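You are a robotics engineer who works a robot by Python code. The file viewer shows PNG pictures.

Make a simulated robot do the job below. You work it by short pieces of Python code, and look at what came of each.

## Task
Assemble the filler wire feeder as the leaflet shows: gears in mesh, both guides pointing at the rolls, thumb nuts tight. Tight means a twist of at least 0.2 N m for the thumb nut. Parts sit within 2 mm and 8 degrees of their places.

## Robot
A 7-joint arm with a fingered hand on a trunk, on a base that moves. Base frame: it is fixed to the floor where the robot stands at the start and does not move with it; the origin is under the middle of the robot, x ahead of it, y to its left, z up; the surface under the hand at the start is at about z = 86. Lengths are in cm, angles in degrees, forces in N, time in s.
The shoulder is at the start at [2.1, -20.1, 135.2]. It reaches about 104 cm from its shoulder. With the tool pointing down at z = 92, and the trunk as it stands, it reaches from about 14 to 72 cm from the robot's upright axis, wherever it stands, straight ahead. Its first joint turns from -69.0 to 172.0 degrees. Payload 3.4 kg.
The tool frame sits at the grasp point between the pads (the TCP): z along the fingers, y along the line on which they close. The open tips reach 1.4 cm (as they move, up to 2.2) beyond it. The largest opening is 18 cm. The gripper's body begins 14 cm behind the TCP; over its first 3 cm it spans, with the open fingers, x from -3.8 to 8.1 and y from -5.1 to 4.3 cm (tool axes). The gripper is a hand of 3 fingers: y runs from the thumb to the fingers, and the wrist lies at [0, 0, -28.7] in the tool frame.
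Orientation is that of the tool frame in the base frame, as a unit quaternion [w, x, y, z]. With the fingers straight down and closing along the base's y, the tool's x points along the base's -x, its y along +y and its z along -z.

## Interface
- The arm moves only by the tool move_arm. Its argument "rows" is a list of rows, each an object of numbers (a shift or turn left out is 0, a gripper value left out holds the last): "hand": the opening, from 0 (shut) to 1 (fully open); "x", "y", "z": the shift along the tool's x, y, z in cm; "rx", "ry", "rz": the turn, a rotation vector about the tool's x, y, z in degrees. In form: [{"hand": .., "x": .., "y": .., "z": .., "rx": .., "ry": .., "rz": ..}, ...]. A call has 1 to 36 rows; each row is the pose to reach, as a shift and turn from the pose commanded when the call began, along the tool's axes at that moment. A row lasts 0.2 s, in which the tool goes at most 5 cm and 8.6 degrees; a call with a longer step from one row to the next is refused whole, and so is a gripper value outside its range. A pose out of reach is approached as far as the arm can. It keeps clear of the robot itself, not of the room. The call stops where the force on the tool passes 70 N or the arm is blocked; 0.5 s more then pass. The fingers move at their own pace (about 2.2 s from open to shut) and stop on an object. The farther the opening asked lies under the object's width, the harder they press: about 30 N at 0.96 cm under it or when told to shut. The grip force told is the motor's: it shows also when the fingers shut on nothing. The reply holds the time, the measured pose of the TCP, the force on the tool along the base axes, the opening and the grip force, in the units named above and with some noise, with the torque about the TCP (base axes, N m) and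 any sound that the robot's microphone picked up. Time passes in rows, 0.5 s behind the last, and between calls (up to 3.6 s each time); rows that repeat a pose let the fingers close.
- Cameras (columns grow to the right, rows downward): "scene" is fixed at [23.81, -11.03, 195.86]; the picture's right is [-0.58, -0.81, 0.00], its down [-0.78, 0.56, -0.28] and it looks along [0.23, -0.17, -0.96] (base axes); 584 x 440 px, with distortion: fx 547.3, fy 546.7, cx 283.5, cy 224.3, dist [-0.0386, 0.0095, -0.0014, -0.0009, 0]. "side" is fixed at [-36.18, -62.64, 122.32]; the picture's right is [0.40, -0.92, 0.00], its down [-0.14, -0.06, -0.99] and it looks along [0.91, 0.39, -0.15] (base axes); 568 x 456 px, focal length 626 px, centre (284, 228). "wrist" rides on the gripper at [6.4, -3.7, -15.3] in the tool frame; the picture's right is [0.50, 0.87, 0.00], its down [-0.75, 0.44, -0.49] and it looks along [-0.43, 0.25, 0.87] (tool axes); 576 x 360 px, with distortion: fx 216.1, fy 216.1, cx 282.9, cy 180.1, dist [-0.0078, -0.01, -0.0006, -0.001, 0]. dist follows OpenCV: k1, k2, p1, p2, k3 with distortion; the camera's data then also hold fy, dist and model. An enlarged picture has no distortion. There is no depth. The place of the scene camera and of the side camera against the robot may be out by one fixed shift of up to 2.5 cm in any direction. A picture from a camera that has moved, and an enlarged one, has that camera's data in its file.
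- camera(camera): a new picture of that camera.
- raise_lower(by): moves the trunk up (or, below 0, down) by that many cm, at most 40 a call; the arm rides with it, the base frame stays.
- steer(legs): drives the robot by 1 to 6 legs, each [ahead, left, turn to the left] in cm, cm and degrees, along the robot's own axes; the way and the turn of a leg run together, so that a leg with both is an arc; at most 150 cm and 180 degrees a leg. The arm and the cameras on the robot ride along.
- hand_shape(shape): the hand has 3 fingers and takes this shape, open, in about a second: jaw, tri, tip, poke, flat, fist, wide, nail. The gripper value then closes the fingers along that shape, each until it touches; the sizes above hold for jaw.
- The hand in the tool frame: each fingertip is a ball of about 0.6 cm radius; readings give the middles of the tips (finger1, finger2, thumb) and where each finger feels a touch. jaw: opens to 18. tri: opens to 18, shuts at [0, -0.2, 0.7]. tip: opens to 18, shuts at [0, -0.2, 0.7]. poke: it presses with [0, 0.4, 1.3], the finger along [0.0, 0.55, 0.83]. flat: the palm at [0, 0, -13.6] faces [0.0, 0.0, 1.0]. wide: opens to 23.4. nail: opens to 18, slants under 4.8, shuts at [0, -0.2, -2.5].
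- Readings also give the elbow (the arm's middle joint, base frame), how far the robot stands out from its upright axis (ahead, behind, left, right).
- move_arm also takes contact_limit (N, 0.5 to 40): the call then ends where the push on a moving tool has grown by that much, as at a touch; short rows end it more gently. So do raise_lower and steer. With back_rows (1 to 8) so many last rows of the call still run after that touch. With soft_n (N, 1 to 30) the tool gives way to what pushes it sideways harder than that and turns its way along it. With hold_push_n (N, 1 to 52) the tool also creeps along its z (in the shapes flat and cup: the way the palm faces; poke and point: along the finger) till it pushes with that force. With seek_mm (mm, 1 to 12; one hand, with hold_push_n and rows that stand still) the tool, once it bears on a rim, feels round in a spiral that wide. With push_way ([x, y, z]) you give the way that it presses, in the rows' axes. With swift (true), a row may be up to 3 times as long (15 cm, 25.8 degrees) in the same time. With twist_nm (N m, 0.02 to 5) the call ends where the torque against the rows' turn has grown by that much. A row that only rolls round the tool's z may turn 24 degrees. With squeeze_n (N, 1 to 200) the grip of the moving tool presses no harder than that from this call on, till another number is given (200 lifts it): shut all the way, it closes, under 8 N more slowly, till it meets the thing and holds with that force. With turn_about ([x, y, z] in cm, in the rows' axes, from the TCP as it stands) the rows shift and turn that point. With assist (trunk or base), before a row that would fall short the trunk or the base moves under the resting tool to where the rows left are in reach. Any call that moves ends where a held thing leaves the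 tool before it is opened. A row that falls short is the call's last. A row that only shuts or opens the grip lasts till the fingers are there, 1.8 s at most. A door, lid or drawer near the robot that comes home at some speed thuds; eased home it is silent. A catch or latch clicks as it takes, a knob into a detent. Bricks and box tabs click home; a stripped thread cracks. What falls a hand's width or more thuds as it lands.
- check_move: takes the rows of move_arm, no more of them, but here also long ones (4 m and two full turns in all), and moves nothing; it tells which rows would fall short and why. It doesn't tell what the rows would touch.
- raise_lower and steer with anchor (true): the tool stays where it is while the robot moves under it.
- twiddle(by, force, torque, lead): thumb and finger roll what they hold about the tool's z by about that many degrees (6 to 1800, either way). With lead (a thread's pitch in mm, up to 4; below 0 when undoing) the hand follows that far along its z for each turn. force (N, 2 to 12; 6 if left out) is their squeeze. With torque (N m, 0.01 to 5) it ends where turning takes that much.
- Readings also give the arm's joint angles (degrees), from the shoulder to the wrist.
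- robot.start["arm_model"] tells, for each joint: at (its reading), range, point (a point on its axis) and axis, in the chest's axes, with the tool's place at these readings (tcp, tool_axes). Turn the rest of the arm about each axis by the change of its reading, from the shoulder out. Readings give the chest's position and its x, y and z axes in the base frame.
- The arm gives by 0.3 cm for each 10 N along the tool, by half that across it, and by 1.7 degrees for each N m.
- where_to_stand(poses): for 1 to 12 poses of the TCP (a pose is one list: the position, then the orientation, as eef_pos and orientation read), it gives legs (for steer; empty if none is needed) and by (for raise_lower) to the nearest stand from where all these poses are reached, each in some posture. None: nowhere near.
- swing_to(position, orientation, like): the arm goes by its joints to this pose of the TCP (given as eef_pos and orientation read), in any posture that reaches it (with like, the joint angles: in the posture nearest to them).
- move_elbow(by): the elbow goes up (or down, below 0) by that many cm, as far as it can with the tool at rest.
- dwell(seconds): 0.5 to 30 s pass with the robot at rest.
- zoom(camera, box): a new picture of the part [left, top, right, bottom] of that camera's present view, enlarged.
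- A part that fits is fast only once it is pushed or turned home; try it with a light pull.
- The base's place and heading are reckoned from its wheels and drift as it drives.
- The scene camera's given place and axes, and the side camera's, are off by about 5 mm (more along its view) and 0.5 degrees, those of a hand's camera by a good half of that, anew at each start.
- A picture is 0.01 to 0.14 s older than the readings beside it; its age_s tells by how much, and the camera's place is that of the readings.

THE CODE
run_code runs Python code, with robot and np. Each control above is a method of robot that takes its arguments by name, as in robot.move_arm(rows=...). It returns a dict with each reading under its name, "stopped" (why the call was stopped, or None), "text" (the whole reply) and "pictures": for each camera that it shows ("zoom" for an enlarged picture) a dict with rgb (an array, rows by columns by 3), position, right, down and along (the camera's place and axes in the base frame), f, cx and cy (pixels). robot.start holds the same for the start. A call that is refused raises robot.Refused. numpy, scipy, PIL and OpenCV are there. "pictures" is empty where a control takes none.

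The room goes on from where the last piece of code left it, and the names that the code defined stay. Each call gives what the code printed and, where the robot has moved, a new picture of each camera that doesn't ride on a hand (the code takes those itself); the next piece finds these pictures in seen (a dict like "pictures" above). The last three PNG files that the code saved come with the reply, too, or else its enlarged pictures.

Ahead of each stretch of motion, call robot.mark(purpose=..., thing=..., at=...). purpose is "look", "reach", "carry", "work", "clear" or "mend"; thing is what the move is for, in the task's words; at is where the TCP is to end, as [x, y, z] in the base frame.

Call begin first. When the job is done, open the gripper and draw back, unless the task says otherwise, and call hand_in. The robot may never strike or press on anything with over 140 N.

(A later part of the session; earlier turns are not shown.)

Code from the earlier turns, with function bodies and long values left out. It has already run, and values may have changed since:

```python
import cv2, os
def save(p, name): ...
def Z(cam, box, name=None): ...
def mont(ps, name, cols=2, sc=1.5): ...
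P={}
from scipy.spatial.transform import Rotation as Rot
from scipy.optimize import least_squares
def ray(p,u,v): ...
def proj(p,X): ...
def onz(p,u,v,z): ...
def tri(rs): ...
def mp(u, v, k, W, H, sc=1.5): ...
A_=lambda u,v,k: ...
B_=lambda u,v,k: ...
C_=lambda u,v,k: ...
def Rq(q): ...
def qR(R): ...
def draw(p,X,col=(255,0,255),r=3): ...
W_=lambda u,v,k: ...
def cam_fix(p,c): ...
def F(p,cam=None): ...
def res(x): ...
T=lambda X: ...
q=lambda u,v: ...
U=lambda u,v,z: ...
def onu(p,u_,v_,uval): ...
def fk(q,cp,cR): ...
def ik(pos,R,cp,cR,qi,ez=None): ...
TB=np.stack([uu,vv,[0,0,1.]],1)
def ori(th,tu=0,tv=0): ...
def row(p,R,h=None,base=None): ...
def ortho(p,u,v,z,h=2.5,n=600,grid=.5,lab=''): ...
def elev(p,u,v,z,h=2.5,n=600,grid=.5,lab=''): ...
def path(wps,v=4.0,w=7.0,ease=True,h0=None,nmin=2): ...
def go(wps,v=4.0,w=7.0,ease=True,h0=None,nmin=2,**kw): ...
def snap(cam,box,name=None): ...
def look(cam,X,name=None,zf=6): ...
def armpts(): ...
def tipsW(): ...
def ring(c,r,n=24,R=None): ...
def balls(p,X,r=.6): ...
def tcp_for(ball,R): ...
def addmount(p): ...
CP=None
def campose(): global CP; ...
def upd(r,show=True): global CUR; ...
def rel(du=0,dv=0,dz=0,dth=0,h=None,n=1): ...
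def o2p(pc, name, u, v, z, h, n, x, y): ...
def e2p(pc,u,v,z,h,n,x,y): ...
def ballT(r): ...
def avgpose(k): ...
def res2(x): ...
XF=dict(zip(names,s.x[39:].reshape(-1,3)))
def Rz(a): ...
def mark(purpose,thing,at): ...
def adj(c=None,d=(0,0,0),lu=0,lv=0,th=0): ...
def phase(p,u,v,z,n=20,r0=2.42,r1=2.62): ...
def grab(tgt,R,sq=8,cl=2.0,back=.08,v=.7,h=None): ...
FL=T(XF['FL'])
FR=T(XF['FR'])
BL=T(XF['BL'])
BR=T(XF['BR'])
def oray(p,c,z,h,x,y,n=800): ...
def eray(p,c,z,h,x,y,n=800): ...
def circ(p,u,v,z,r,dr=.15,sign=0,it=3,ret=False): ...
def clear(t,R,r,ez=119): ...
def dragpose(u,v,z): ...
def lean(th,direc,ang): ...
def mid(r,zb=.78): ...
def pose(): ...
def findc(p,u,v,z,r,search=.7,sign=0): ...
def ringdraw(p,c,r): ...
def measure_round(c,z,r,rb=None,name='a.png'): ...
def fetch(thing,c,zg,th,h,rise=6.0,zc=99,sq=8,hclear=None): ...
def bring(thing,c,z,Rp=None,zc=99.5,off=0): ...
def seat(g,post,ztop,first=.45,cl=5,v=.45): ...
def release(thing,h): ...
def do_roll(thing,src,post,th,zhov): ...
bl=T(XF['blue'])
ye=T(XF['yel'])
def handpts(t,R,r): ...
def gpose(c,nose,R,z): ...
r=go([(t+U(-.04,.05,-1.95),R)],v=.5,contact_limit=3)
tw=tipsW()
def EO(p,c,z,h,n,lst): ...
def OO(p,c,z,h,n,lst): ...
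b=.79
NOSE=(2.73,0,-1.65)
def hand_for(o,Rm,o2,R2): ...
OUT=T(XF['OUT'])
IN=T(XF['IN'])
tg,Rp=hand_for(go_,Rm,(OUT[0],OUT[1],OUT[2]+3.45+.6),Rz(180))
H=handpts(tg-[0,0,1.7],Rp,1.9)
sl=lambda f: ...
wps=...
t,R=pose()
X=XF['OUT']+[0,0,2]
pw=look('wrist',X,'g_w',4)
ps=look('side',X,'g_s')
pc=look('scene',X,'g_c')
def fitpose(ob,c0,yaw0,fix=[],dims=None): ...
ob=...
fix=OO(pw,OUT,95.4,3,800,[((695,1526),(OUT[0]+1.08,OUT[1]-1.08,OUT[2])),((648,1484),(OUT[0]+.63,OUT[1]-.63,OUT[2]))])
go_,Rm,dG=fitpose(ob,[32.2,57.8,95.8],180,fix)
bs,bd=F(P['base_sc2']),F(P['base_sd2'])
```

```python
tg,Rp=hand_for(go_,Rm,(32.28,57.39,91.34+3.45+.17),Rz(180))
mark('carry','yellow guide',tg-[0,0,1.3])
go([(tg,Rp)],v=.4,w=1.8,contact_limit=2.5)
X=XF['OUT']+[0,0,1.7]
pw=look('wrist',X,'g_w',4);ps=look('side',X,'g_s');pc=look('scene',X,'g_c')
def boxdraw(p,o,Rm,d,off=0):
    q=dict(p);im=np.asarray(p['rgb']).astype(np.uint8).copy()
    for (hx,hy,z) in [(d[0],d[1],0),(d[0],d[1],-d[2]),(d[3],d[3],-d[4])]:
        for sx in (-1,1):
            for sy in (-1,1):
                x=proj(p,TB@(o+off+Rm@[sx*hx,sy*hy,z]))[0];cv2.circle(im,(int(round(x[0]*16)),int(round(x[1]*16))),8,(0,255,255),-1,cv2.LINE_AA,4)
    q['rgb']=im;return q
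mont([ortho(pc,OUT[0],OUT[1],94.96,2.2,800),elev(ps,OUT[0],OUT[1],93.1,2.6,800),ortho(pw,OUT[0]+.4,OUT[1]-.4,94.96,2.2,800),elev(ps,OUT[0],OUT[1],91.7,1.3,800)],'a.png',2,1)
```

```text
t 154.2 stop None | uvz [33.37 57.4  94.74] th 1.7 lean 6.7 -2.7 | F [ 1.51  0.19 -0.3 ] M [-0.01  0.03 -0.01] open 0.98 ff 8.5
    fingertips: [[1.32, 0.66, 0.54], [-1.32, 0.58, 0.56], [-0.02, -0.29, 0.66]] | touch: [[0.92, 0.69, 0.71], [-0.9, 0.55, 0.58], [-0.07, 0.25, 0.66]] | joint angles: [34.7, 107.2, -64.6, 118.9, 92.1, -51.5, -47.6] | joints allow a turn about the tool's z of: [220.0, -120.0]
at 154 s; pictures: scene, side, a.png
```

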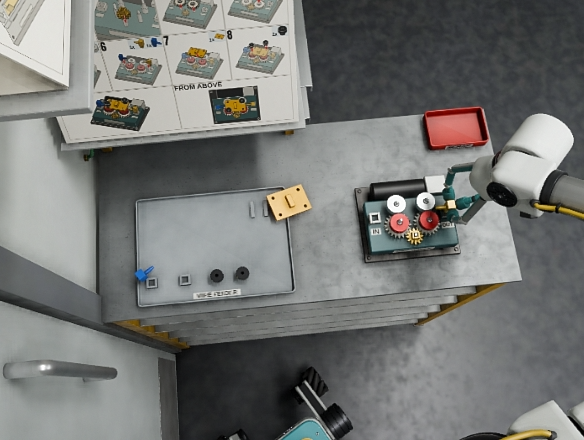

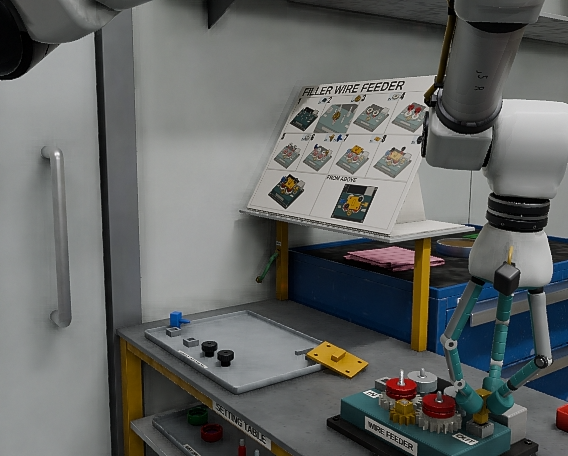

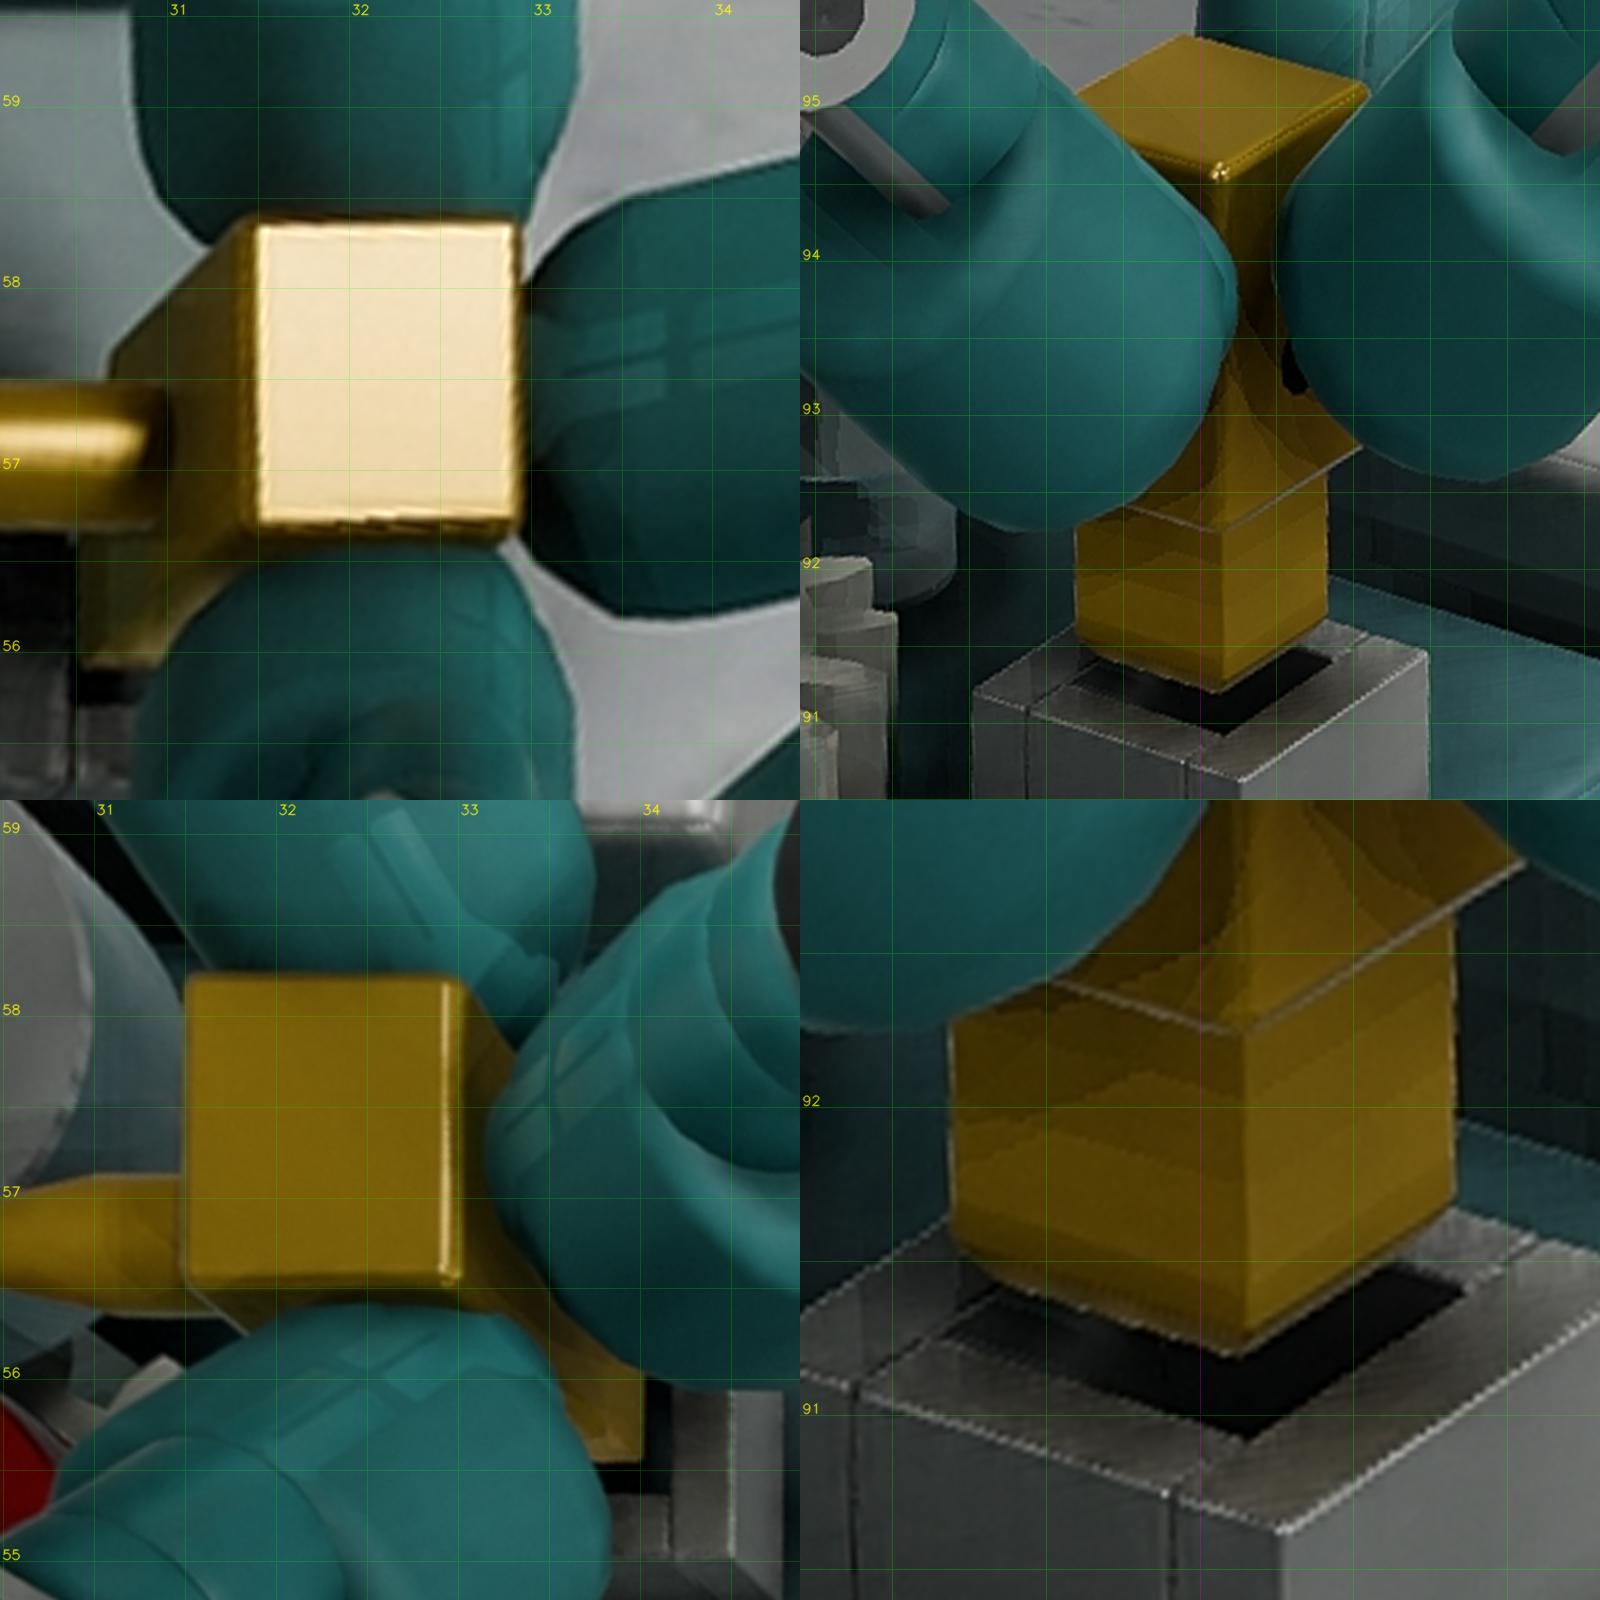

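```python
ob=EO(ps,OUT,93.1,2.6,800,[((1219,172),('T',-1,1)),((1370,88),('T',-1,-1)),((1186,33),('T',1,-1))])
ob+=EO(ps,OUT,91.7,1.3,800,[((1245,1035),('B',-1,1)),((1247,1331),('P',-1,1)),((950,1243),('P',1,1)),((1455,1195),('P',-1,-1))])
ob+=OO(pc,OUT,94.96,2.2,800,[((243,215),('T',1,-1)),((522,217),('T',-1,-1)),((520,538),('T',-1,1)),((243,538),('T',1,1)),((80,668),('B',1,1))])
cc_=[OUT[0]+.4,OUT[1]-.4]
ob+=OO(pw,cc_,94.96,2.2,800,[((184,972),('T',1,-1)),((463,973),('T',-1,-1)),((461,1288),('T',-1,1)),((181,1286),('T',1,1)),((644,1461),('P',-1,1))])
fix=OO(pw,cc_,94.96,2.2,800,[((732,1561),(OUT[0]+1.07,OUT[1]-1.07,OUT[2])),((670,1493),(OUT[0]+.63,OUT[1]-.63,OUT[2]))])
go_,Rm,dG=fitpose(ob,[32.2,57.4,95],180,fix,dims=[.77,.88,2.35,.58,3.37])
pe=go_+Rm@[0,0,-3.45]
t,R=pose();d=U(32.28-pe[0],57.39-pe[1],0);print(T(d))
go([(t+d+U(0,0,-.08),R),(t+d+U(0,0,-(pe[2]-90.24)-.1),R)],v=.2,contact_limit=4)
print('top now',go_[2]+(pose()[0]-t)[2])
ps=look('side',X,'g_s');pc=look('scene',X,'g_c')
mont([ortho(pc,OUT[0],OUT[1],93.7,2.2,800),elev(ps,OUT[0],OUT[1],92.5,2.6,800)],'a.png',2,1)
```

```text
origin [32.19 57.52 94.96] peg end [32.22 57.49 91.59] yaw 179.7 lean u -0.6 v 0.6 wrist off [ 0.03 -0.12 -0.06] dims [0.77 0.88 2.32 0.59 3.37] 
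res [0.02 0.02 0.03 0.04 0.   0.01 0.01 0.   0.01 0.02 0.02 0.16 0.   0.01 0.02 0.01 0.   0.03 0.01]
[ 0.06 -0.1   0.  ]
t 156.5 stop None | uvz [33.47 57.25 93.5 ] th 1.7 lean 6.7 -2.8 | F [0.7  0.99 2.5 ] M [0.   0.01 0.  ] open 0.82 ff 7.9
    fingertips: [[1.32, 0.66, 0.54], [-1.31, 0.77, 0.77], [-0.02, -0.29, 0.66]] | touch: [[0.89, 0.71, 0.75], [-0.82, 0.73, 0.55], [-0.01, 0.35, 0.77]] | joint angles: [33.9, 106.4, -65.7, 118.6, 90.7, -49.8, -47.0] | joints allow a turn about the tool's z of: [220.0, -120.0]
top now 93.7212555354473
at 157 s; pictures: scene, side, a.png
```

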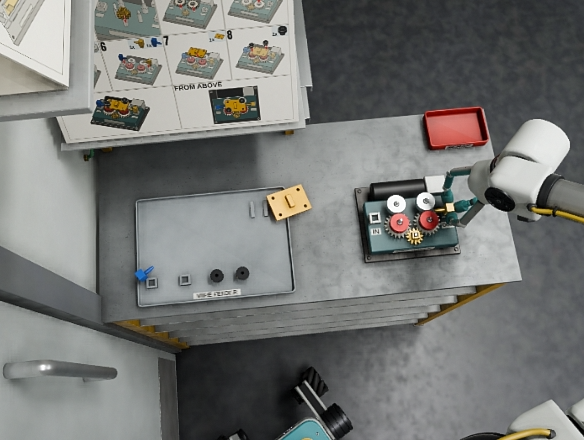

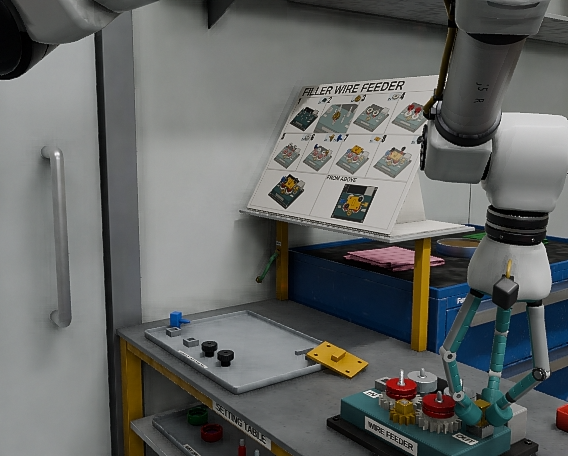

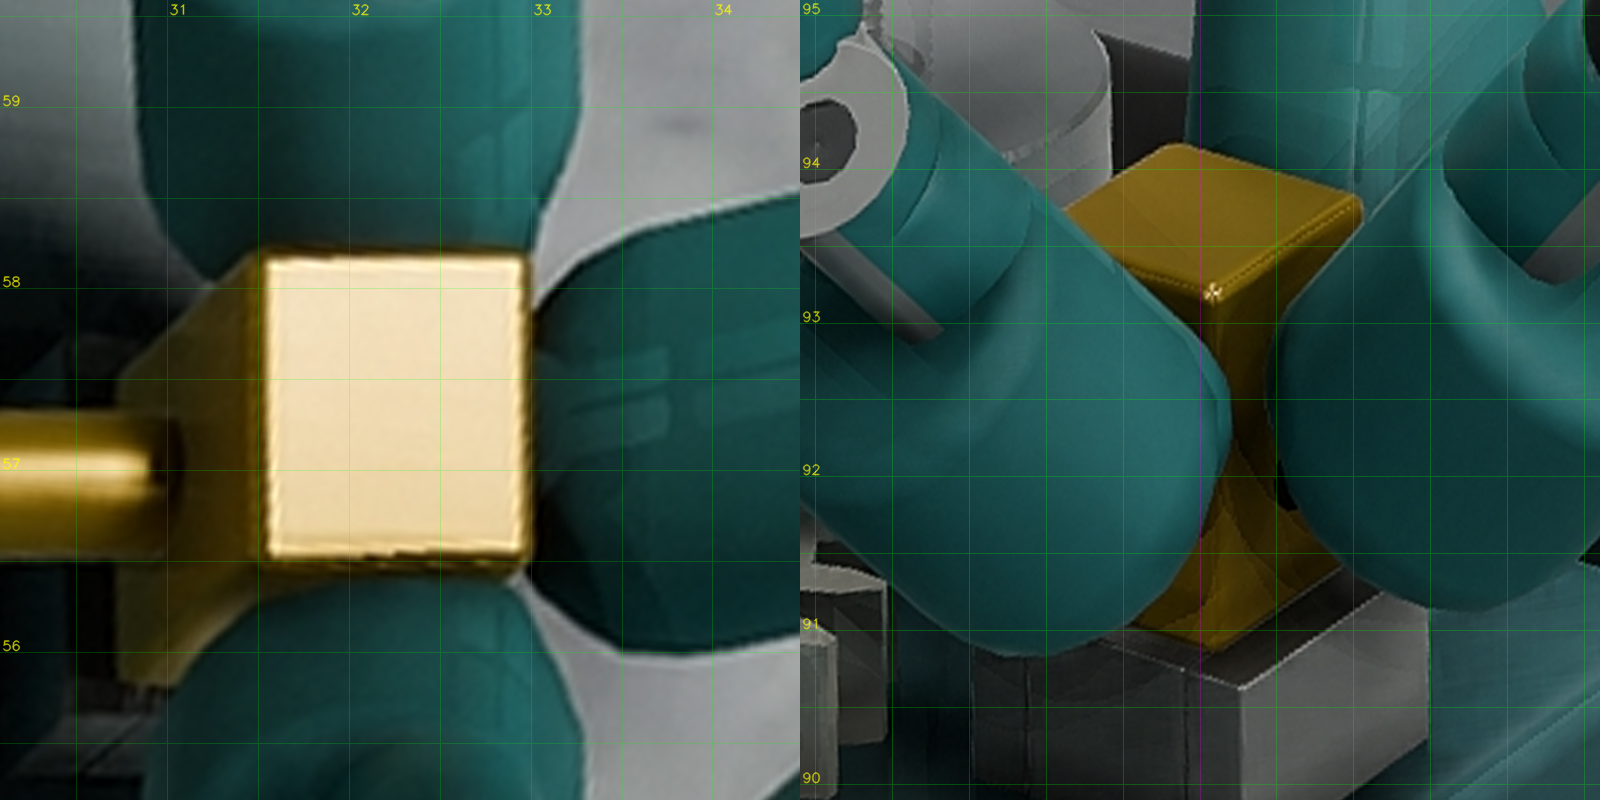

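```python
def gpose(c,nose,R,z,yc=.5): return U(c[0],c[1],z)-R@np.array([0,yc,.72])
Rb=ori(215.4,4)
for z in (89.25,91.1): print(T(gpose(bl,35.4,Rb,z)),clear(gpose(bl,35.4,Rb,z),Rb,2.1))
t,R=pose();mark('clear','yellow guide',t+U(0,0,4.5))
upd(robot.move_arm(rows=[{'hand':.15}]),False)
tg=gpose(bl,35.4,Rb,91.05);mark('reach','blue guide',gpose(bl,35.4,Rb,89.25))
wps=[(t+U(0,0,2),R,.15),(t+U(-.8,0,4.6),R,.15),(U(15,55,100),ori(-45,4),.155),(U(-8,52,99.5),ori(-105,4),.16),(tg+U(4,.3,4),Rb,.16),(tg+U(.7,0,1.3),Rb,.16),(tg,Rb,.16)]
rows=path(wps,v=3.2,w=8.2);print(len(rows),robot.check_move(rows=rows)['text'])
upd(robot.move_arm(rows=rows))
armpts();tw=tipsW();print([T(x) for x in tw],T(CP[0]))
pw=look('wrist',XF['blue'],'g_w',4);ps=look('side',XF['blue'],'g_s');p2=look('side',XF['OUT']+[0,0,1],'g_s2');p3=look('scene',XF['OUT']+[0,0,1],'g_c2')
mont([ortho(pw,bl[0],bl[1],bl[2],3,700),elev(balls(ps,tw),bl[0],bl[1],90,4,700),elev(p2,OUT[0],OUT[1],92.3,3,700),ortho(p3,OUT[0]-1,OUT[1],93.67,3,700)],'a.png',2,1)
```

```text
[-30.72  50.45  90.  ] (array([ 64.,  19., -79.,  90.,  65., -88., 153.]), np.float64(0.0), {'wall': (1.8, 'cam'), 'ledge': (15.4, 'cam'), 'frame': (2.7, 'th'), 'leaflet': (16.7, 'cam')})
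[-30.72  50.45  91.85] (array([ 64.,  19., -76.,  91.,  64., -91., 153.]), np.float64(0.0), {'wall': (1.8, 'cam'), 'ledge': (15.4, 'cam'), 'frame': (2.7, 'th'), 'leaflet': (16.7, 'cam')})
25 every row is in reach
fingertips at the last pose, as now bent (base frame): [[60.9, 0.4, 91.1], [57.4, 0.1, 91.0], [58.9, 3.2, 91.2]]
t 163.6 stop None | uvz [-30.62  50.52  91.79] th -144.5 lean 4.1 0.3 | F [-0.9  -0.64  0.  ] M [ 0.01 -0.   -0.01] open 2.96 ff 0.0
    fingertips: [[1.77, 0.98, 0.66], [-1.86, 0.95, 0.71], [0.0, -1.99, 0.67]] | joint angles: [58.0, 17.0, -68.2, 91.4, 58.7, -96.4, 150.2] | joints allow a turn about the tool's z of: [70.0, -330.0]
elbow [  6.61  44.28 115.9 ] wrist [-29.39  50.14 120.6 ] cap [-28.51  41.19 120.55] chest [0.61, -0.27, 134.91]
[array([-30.9 ,  52.52,  91.14]), array([-28.82,  49.55,  90.95]), array([-32.29,  49.36,  91.24])] [-30.49  50.55  91.7 ]
at 164 s; pictures: scene, side, a.png
```

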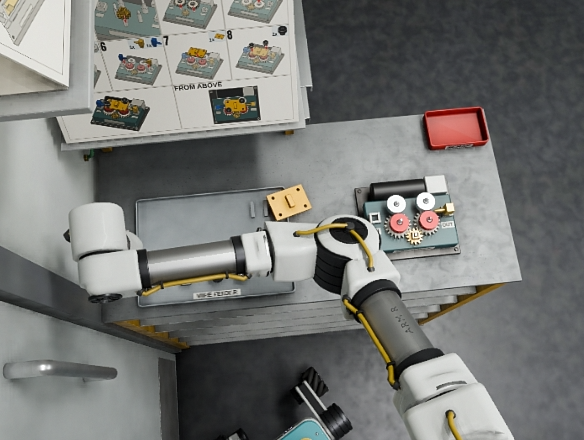

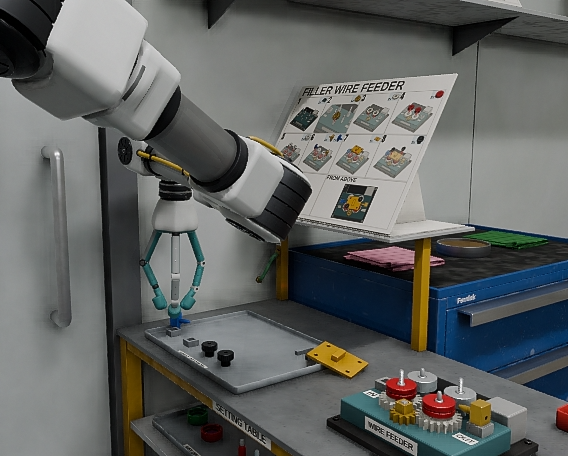

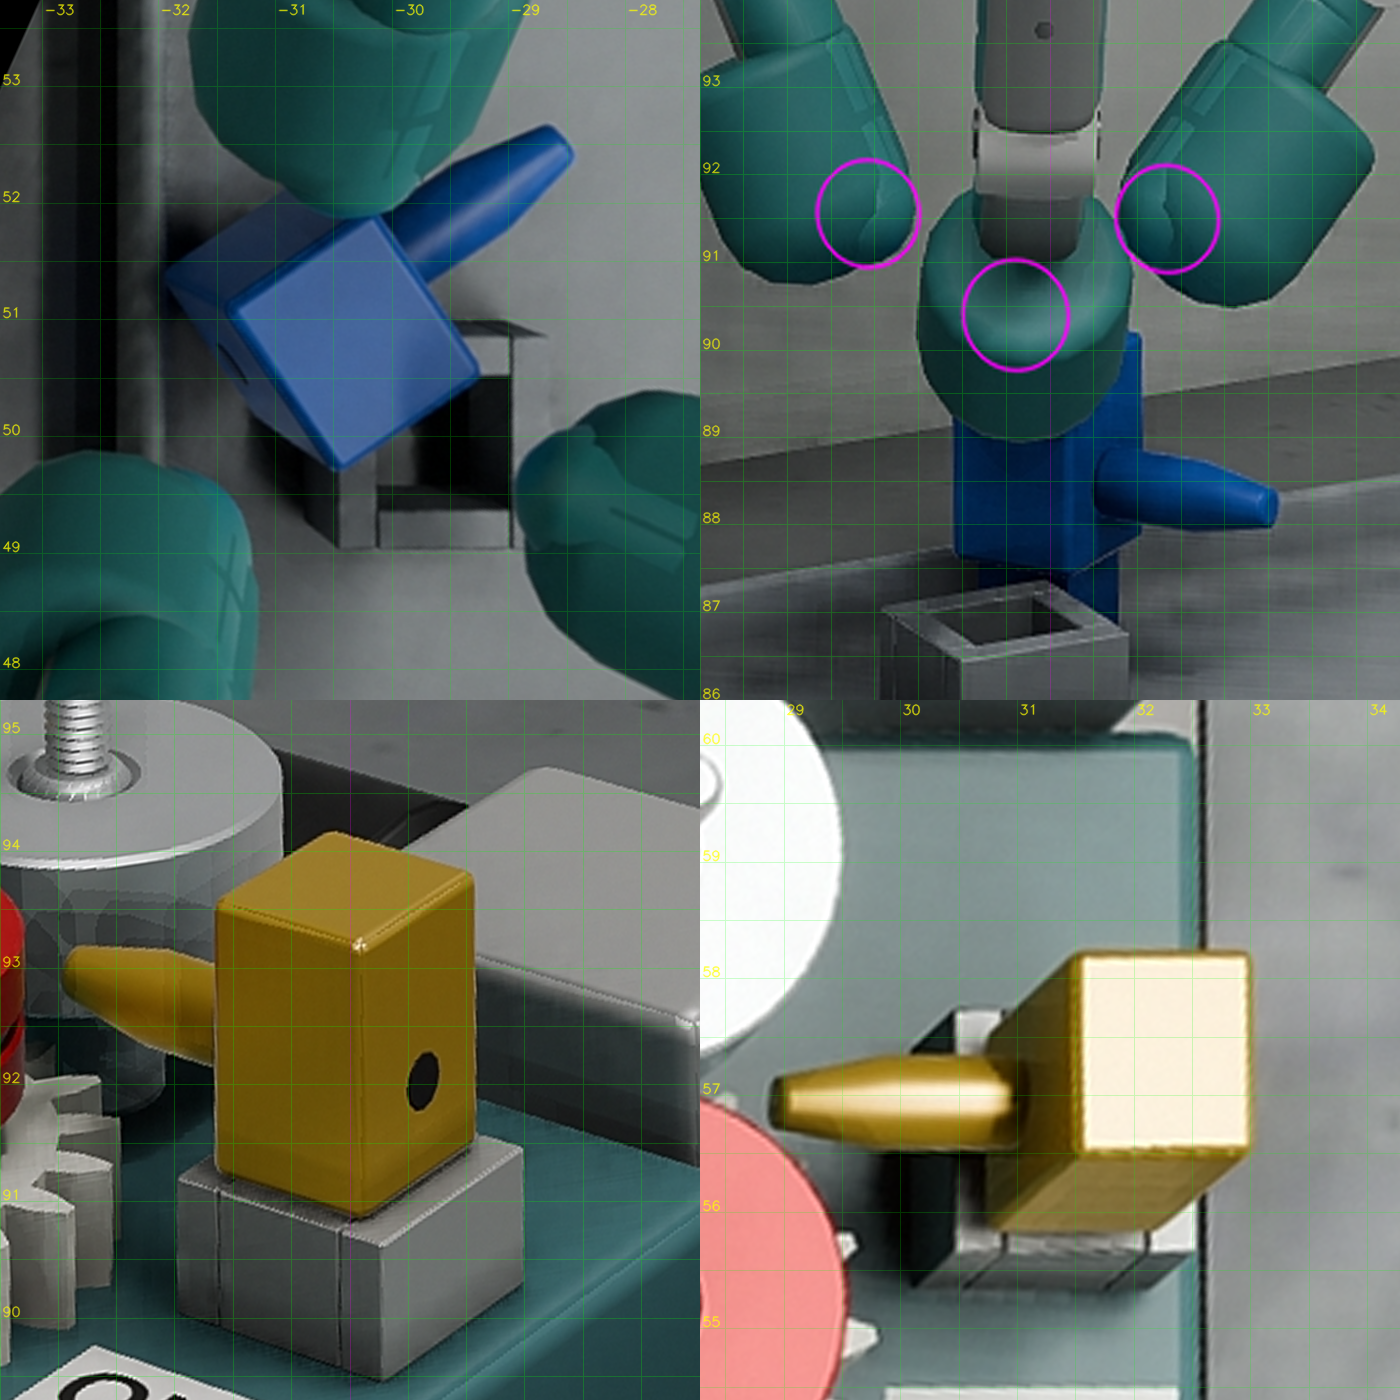

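```python
t,R=pose()
r=go([(t+U(-.15,-.1,-1.8),R)],v=.5,contact_limit=3)
e=T(gpose(bl,35.4,Rb,89.25)-pose()[0]);print('err',e)
if not r['stopped'] and np.hypot(e[0],e[1])<.22: upd(robot.move_arm(rows=[{'hand':0.0},{'hand':0.0}],squeeze_n=8))
tw=tipsW();print([T(x) for x in tw])
pw=look('wrist',XF['blue'],'g_w',4);ps=look('side',XF['blue'],'g_s')
mont([ortho(pw,bl[0],bl[1],bl[2],3,800),elev(ps,bl[0],bl[1],88.7,3,800)],'a.png',2,1)
```

```text
t 165.2 stop None | uvz [-30.85  50.32  89.97] th -144.5 lean 4.1 0.4 | F [-0.25 -0.37 -0.5 ] M [0.01 0.01 0.  ] open 2.96 ff 0.0
    fingertips: [[1.77, 0.98, 0.66], [-1.86, 0.95, 0.71], [0.0, -1.99, 0.67]] | joint angles: [56.9, 16.4, -69.0, 89.8, 57.4, -94.7, 149.5] | joints allow a turn about the tool's z of: [70.0, -330.0]
err [0.13 0.13 0.03]
t 167.0 stop None | uvz [-30.84  50.32  89.97] th -144.4 lean 4.1 0.3 | F [ 0.58 -0.01 -0.6 ] M [0.01 0.01 0.01] open 0.81 ff 7.8
    mean force: [-0.03, -0.07, 0.38] | fingertips: [[1.36, 0.68, 0.7], [-1.28, 0.77, 0.69], [0.02, -0.21, 0.56]] | touch: [[0.8, 0.71, 0.54], [-0.87, 0.7, 0.76], [0.03, 0.26, 0.54]] | joint angles: [56.9, 16.4, -69.0, 89.8, 57.4, -94.7, 149.5] | joints allow a turn about the tool's z of: [70.0, -330.0]
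[array([-31.13,  51.82,  89.28]), array([-29.53,  49.72,  89.19]), array([-31.07,  50.21,  89.42])]
at 167 s; pictures: scene, side, a.png
```

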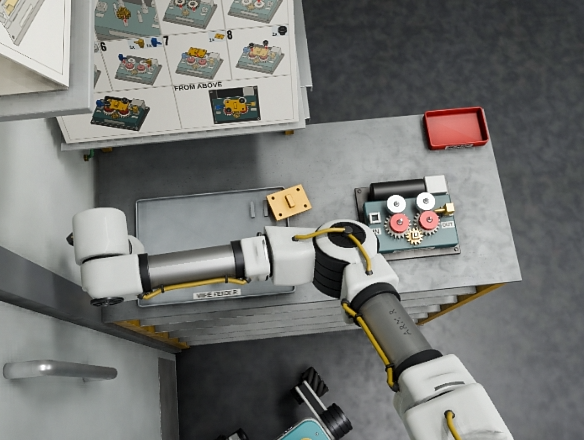

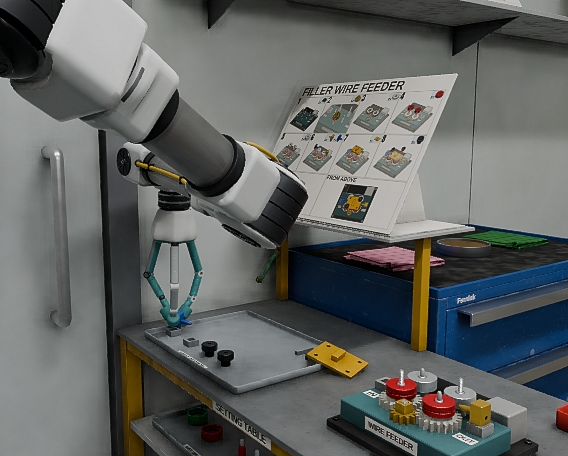

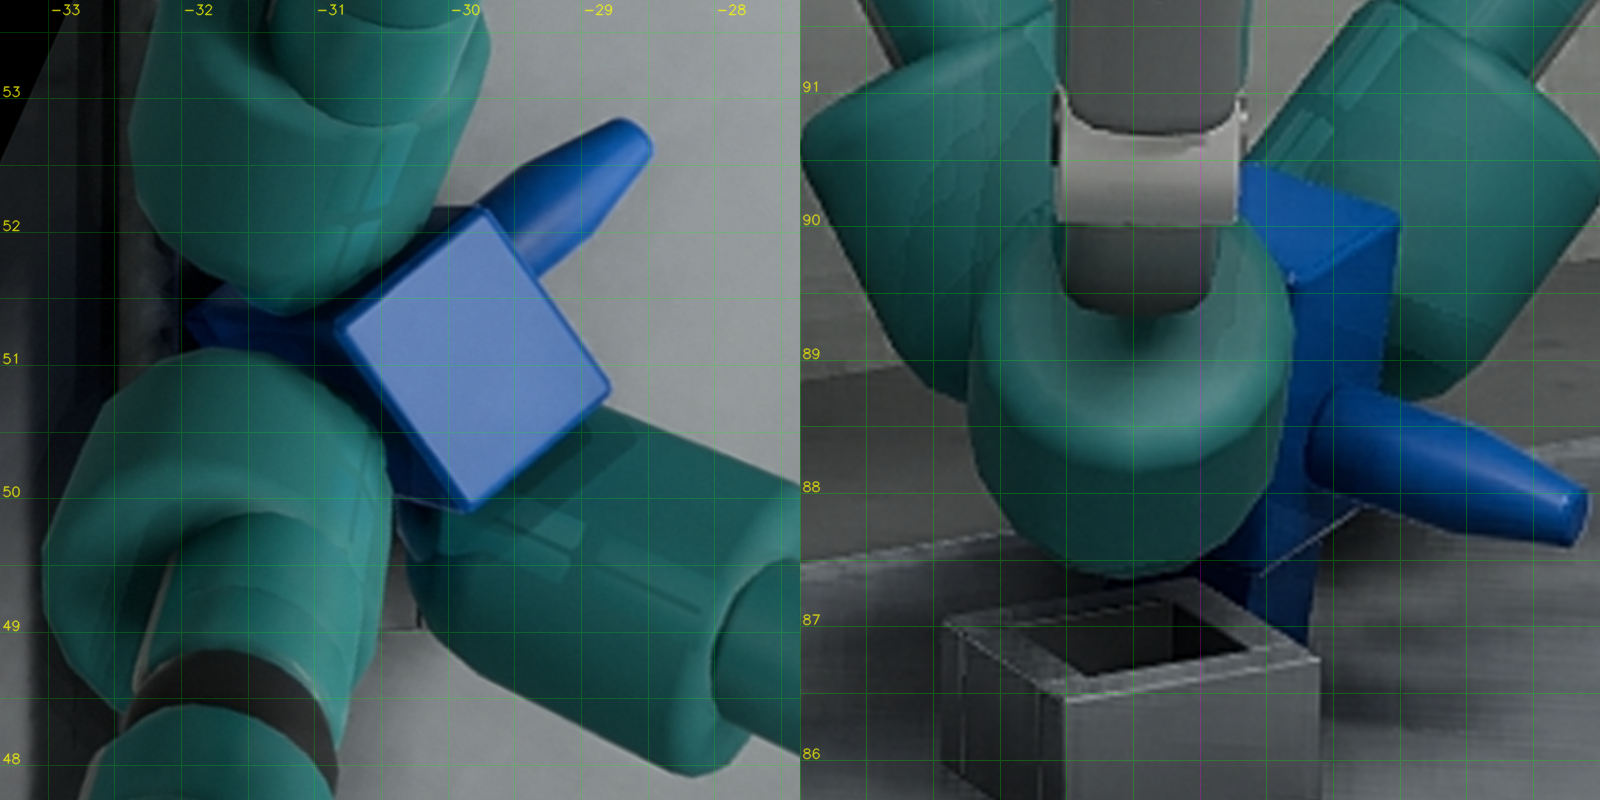

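```python
NOSE=(2.78,0,-1.5)
ob=OO(pw,bl,bl[2],3,800,[((333,327),('T',-1,1)),((484,203),('T',1,1)),((614,390),('T',1,-1)),((470,515),('T',-1,-1)),((637,135),NOSE)])
ob+=EO(ps,bl,88.7,3,800,[((1292,280),('T',1,-1)),((1400,215),('T',1,1)),((1577,517),NOSE),((1260,577),('B',1,-1))])
go_,Rm,dG=fitpose(ob,bl,35,[],dims=[.77,.88,2.33,.58,3.37])
tg,Rp=hand_for(go_,Rm,(17.535,57.395,91.34+3.45+.55),Rz(0));print(T(tg),(TB.T@Rp)[:,2])
H=handpts(tg-[0,0,1.7],Rp,1.9)
for nm,X in dict(FL=FL,BL=BL).items(): print(nm,min((round(np.hypot(np.hypot(p[0]-X[0],p[1]-X[1]),max(0,p[2]-X[2]))-rad,2),n) for n,p,rad in H))
t,R=pose();mark('carry','blue guide',tg)
sl=lambda f:(Rot.from_rotvec(Rot.from_matrix(Rp@R.T).as_rotvec()*f)).as_matrix()@R
wps=[(t+U(.1,0,1.8),R),(t+U(2,.3,5.5),R),(U(-8,54,98.8),sl(.5)),(tg+U(-4,-.3,3),Rp),(tg+U(-.5,0,1.3),Rp),(tg,Rp)]
rows=path(wps,v=3.2);cm=robot.check_move(rows=rows)['text'];print(cm)
if cm.startswith('every'):
    upd(robot.move_arm(rows=rows))
    X=XF['IN']+[0,0,2]
    pw=look('wrist',X,'g_w',4);ps=look('side',X,'g_s');pc=look('scene',X,'g_c')
    mont([ortho(pc,IN[0],IN[1],95.3,2.6,800),elev(ps,IN[0],IN[1],93.3,2.8,800),ortho(pw,IN[0],IN[1]+.5,95.3,2.6,800),pw],'a.png',2,1)
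```

```text
origin [-29.84  50.98  90.13] peg end [-30.19  50.79  86.79] yaw 36.3 lean u 5.9 v 3.1 wrist off [-0.01  0.1   0.1 ] dims [0.74 0.87 2.27 0.58 3.37] 
res [0.02 0.01 0.04 0.01 0.03 0.01 0.01 0.05 0.03]
[16.36 57.46 95.04] [ 0.06  0.02 -1.  ]
FL (np.float64(3.17), 'f2')
BL (np.float64(3.17), 'f1')
every row is in reach
fingertips at the last pose, as now bent (base frame): [[42.1, -44.2, 94.5], [39.9, -42.9, 94.5], [41.5, -42.8, 94.6]]
t 171.6 stop None | uvz [16.36 57.17 95.15] th 179.1 lean -3.3 -1.1 | F [-0.71 -0.18  0.4 ] M [ 0.    0.   -0.01] open 0.83 ff 8.4
    fingertips: [[1.34, 0.79, 0.69], [-1.38, 0.73, 0.64], [0.01, -0.15, 0.61]] | touch: [[0.88, 0.73, 0.58], [-0.95, 0.73, 0.7], [0.05, 0.33, 0.64]] | joint angles: [33.4, 79.5, -47.5, 125.7, 72.3, -87.2, 164.6] | joints allow a turn about the tool's z of: [10.0, -330.0]
at 172 s; pictures: scene, side, a.png
```

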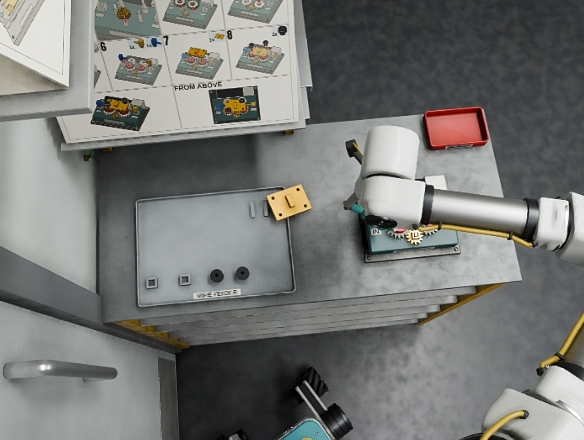

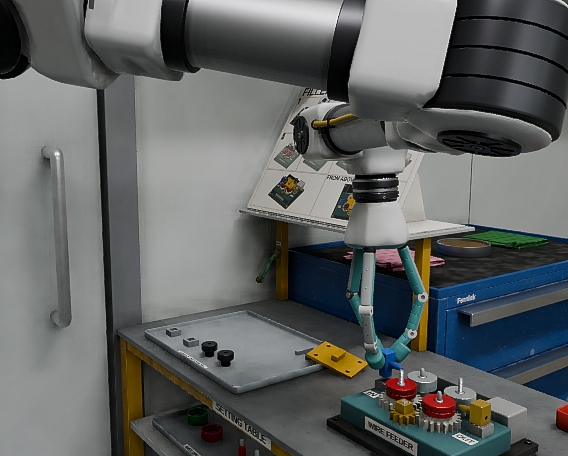

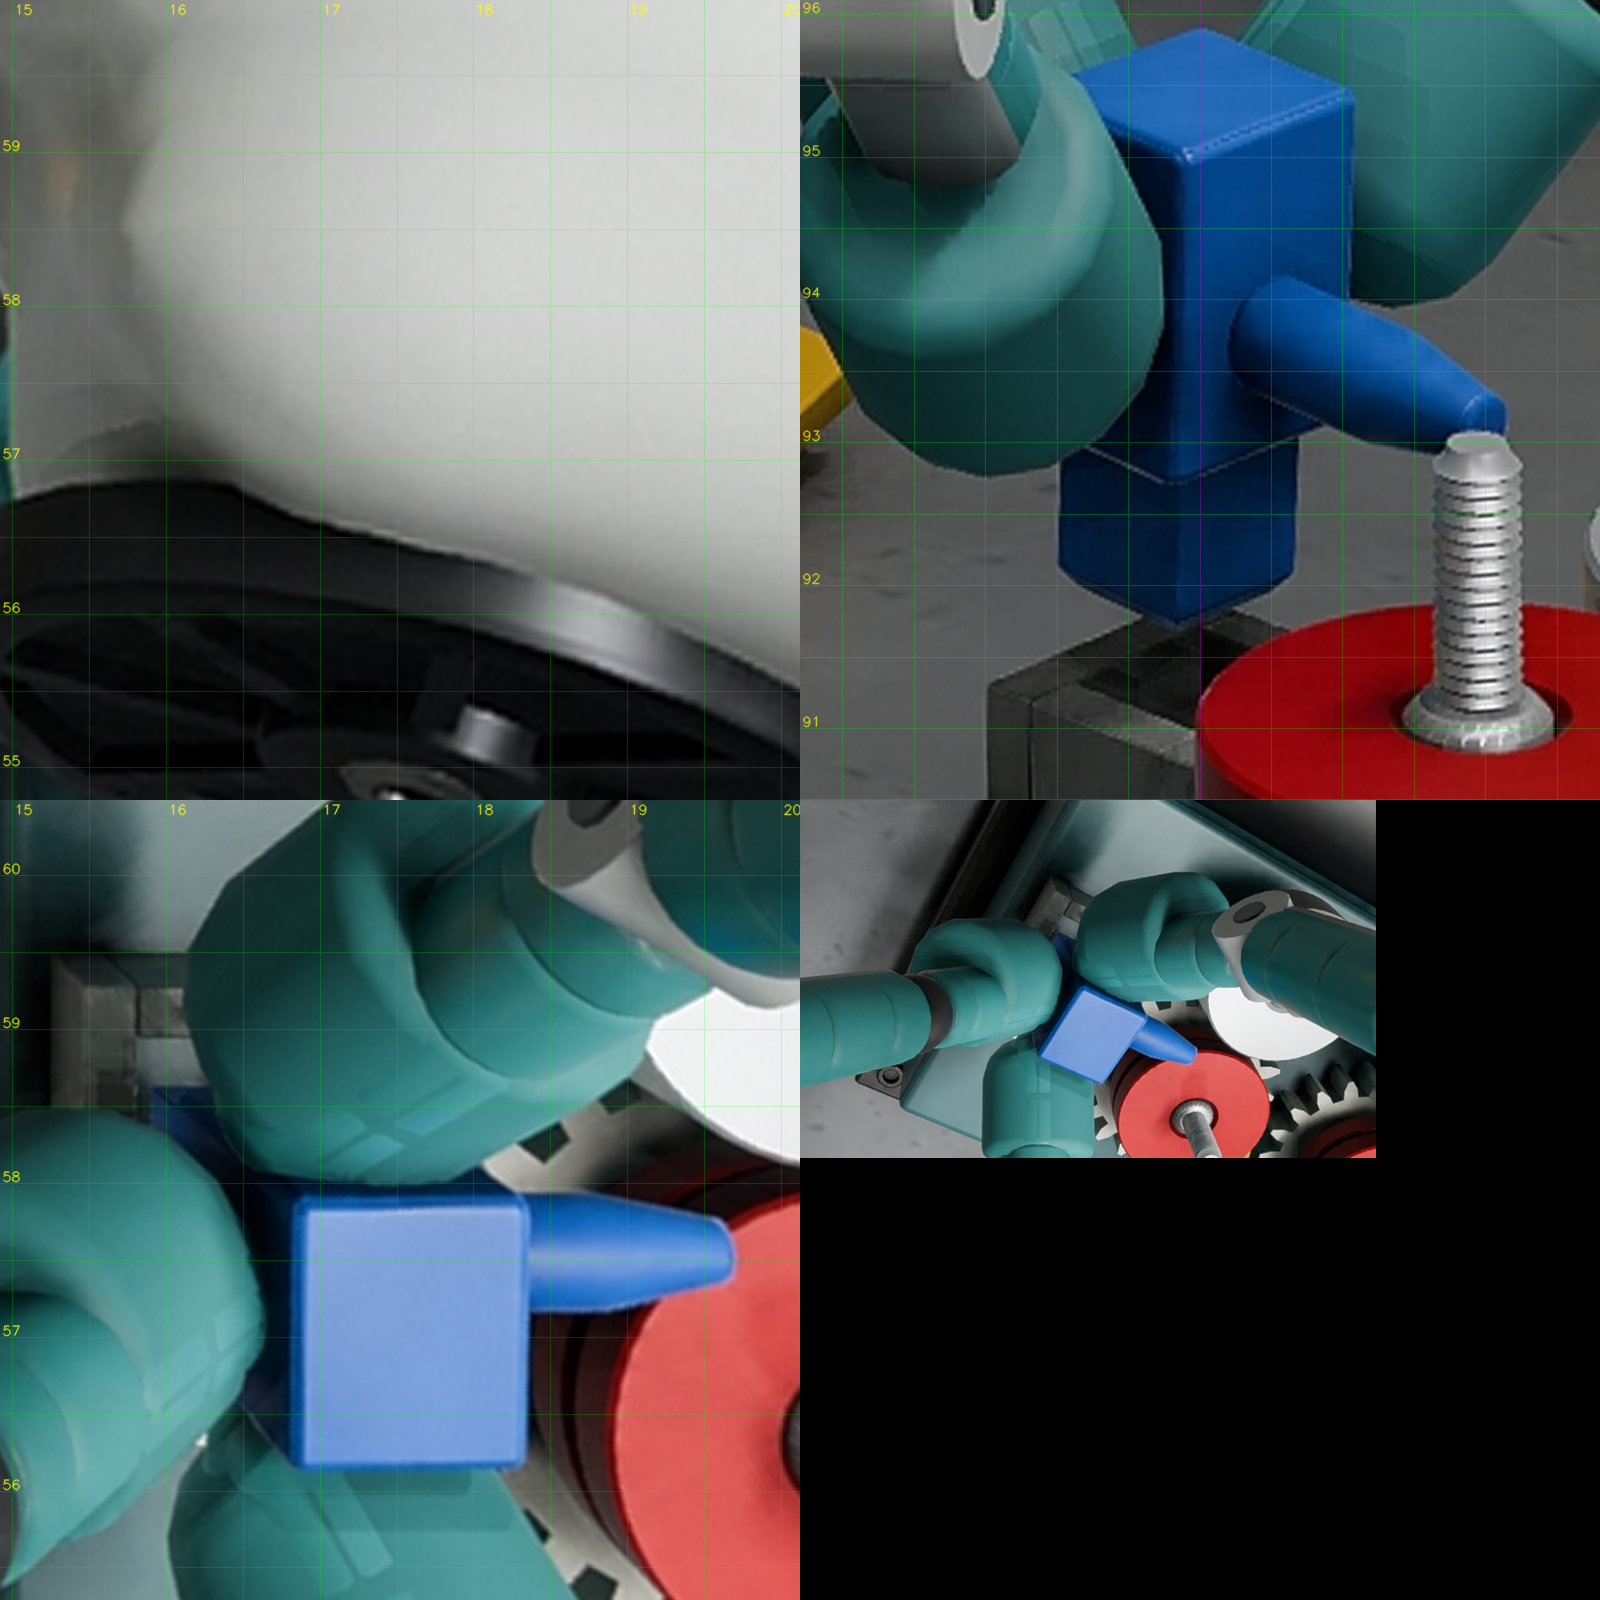

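```python
NOSE=(2.78,0,-1.5)
ob=EO(ps,IN,93.3,2.8,800,[((1187,157),('T',1,-1)),((1355,94),('T',1,1)),((1202,27),('T',-1,1)),((1170,484),('B',1,-1)),((1178,614),('P',1,-1)),((1058,565),('P',-1,-1)),((1296,570),('P',1,1)),((1484,418),NOSE)])
cw=[IN[0],IN[1]+.5]
ob+=OO(pw,cw,95.3,2.6,800,[((293,1196),('T',-1,1)),((530,1198),('T',1,1)),((527,1469),('T',1,-1)),((291,1470),('T',-1,-1)),((152,1088),('P',-1,1)),((733,1253),NOSE)])
fix=OO(pw,cw,95.3,2.6,800,[((83,987),(IN[0]-1.07,IN[1]+1.07,91.34)),((136,1037),(IN[0]-.63,IN[1]+.63,91.34))])
o,Rm,dd=fitpose(ob,[IN[0],IN[1]-.3,95.3],0,fix,[.77,.88,2.33,.58,3.37])
print(IN,T(pose()[0]))
mont([elev(ps,IN[0],IN[1],93.3,2.8,800),ortho(pw,cw[0],cw[1],95.3,2.6,800)],'a.png',2,1)
```

```text
origin [17.51 57.35 95.49] peg end [17.41 57.28 92.13] yaw -0.6 lean u 1.7 v 1.2 wrist off [-0.14 -0.09  0.38] dims [0.75 0.85 2.33 0.59 3.36] 
res [0.07 0.03 0.02 0.03 0.01 0.01 0.   0.04 0.01 0.01 0.01 0.01 0.03 0.1  0.02 0.02]
[17.52 57.39 91.33] [16.36 57.17 95.15]
at 172 s; pictures: a.png
```

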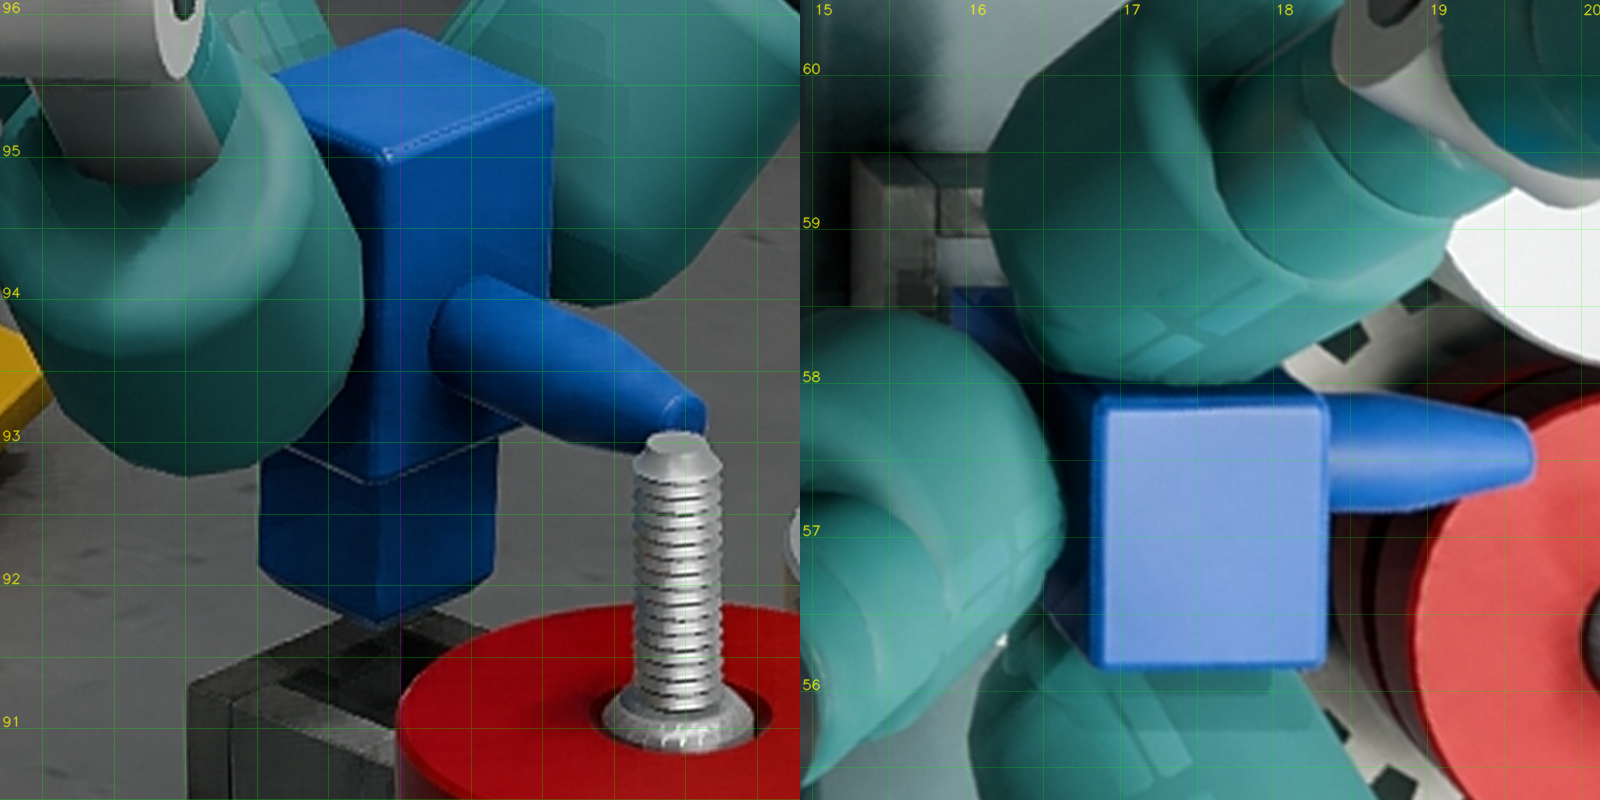

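```python
o_,Rm_,dd_=fitpose(ob,[IN[0],IN[1]-.3,95.3],0,[],[.77,.88,2.33,.58,3.37])
INm=np.array([17.535,57.395,91.34])
tgt,Rt=hand_for(o,Rm,[INm[0],INm[1],91.34+3.37+.25],np.eye(3))
print(T(tgt),T(pose()[0]))
print(robot.check_move(rows=[row(tgt,Rt)])['text'])
```

```text
origin [17.55 57.3  95.51] peg end [17.45 57.24 92.15] yaw -0.6 lean u 1.7 v 1.2 wrist off [-0.18 -0.04  0.37] dims [0.75 0.85 2.33 0.59 3.36] 
res [0.07 0.03 0.02 0.03 0.01 0.01 0.   0.04 0.   0.01 0.02 0.01 0.03 0.1 ]
[16.4  57.21 94.58] [16.36 57.17 95.15]
every row is in reach
fingertips at the last pose, as now bent (base frame): [[42.1, -44.4, 94.0], [39.9, -43.0, 94.0], [41.4, -42.9, 94.0]]
at 172 s; pictures: scene, side
```

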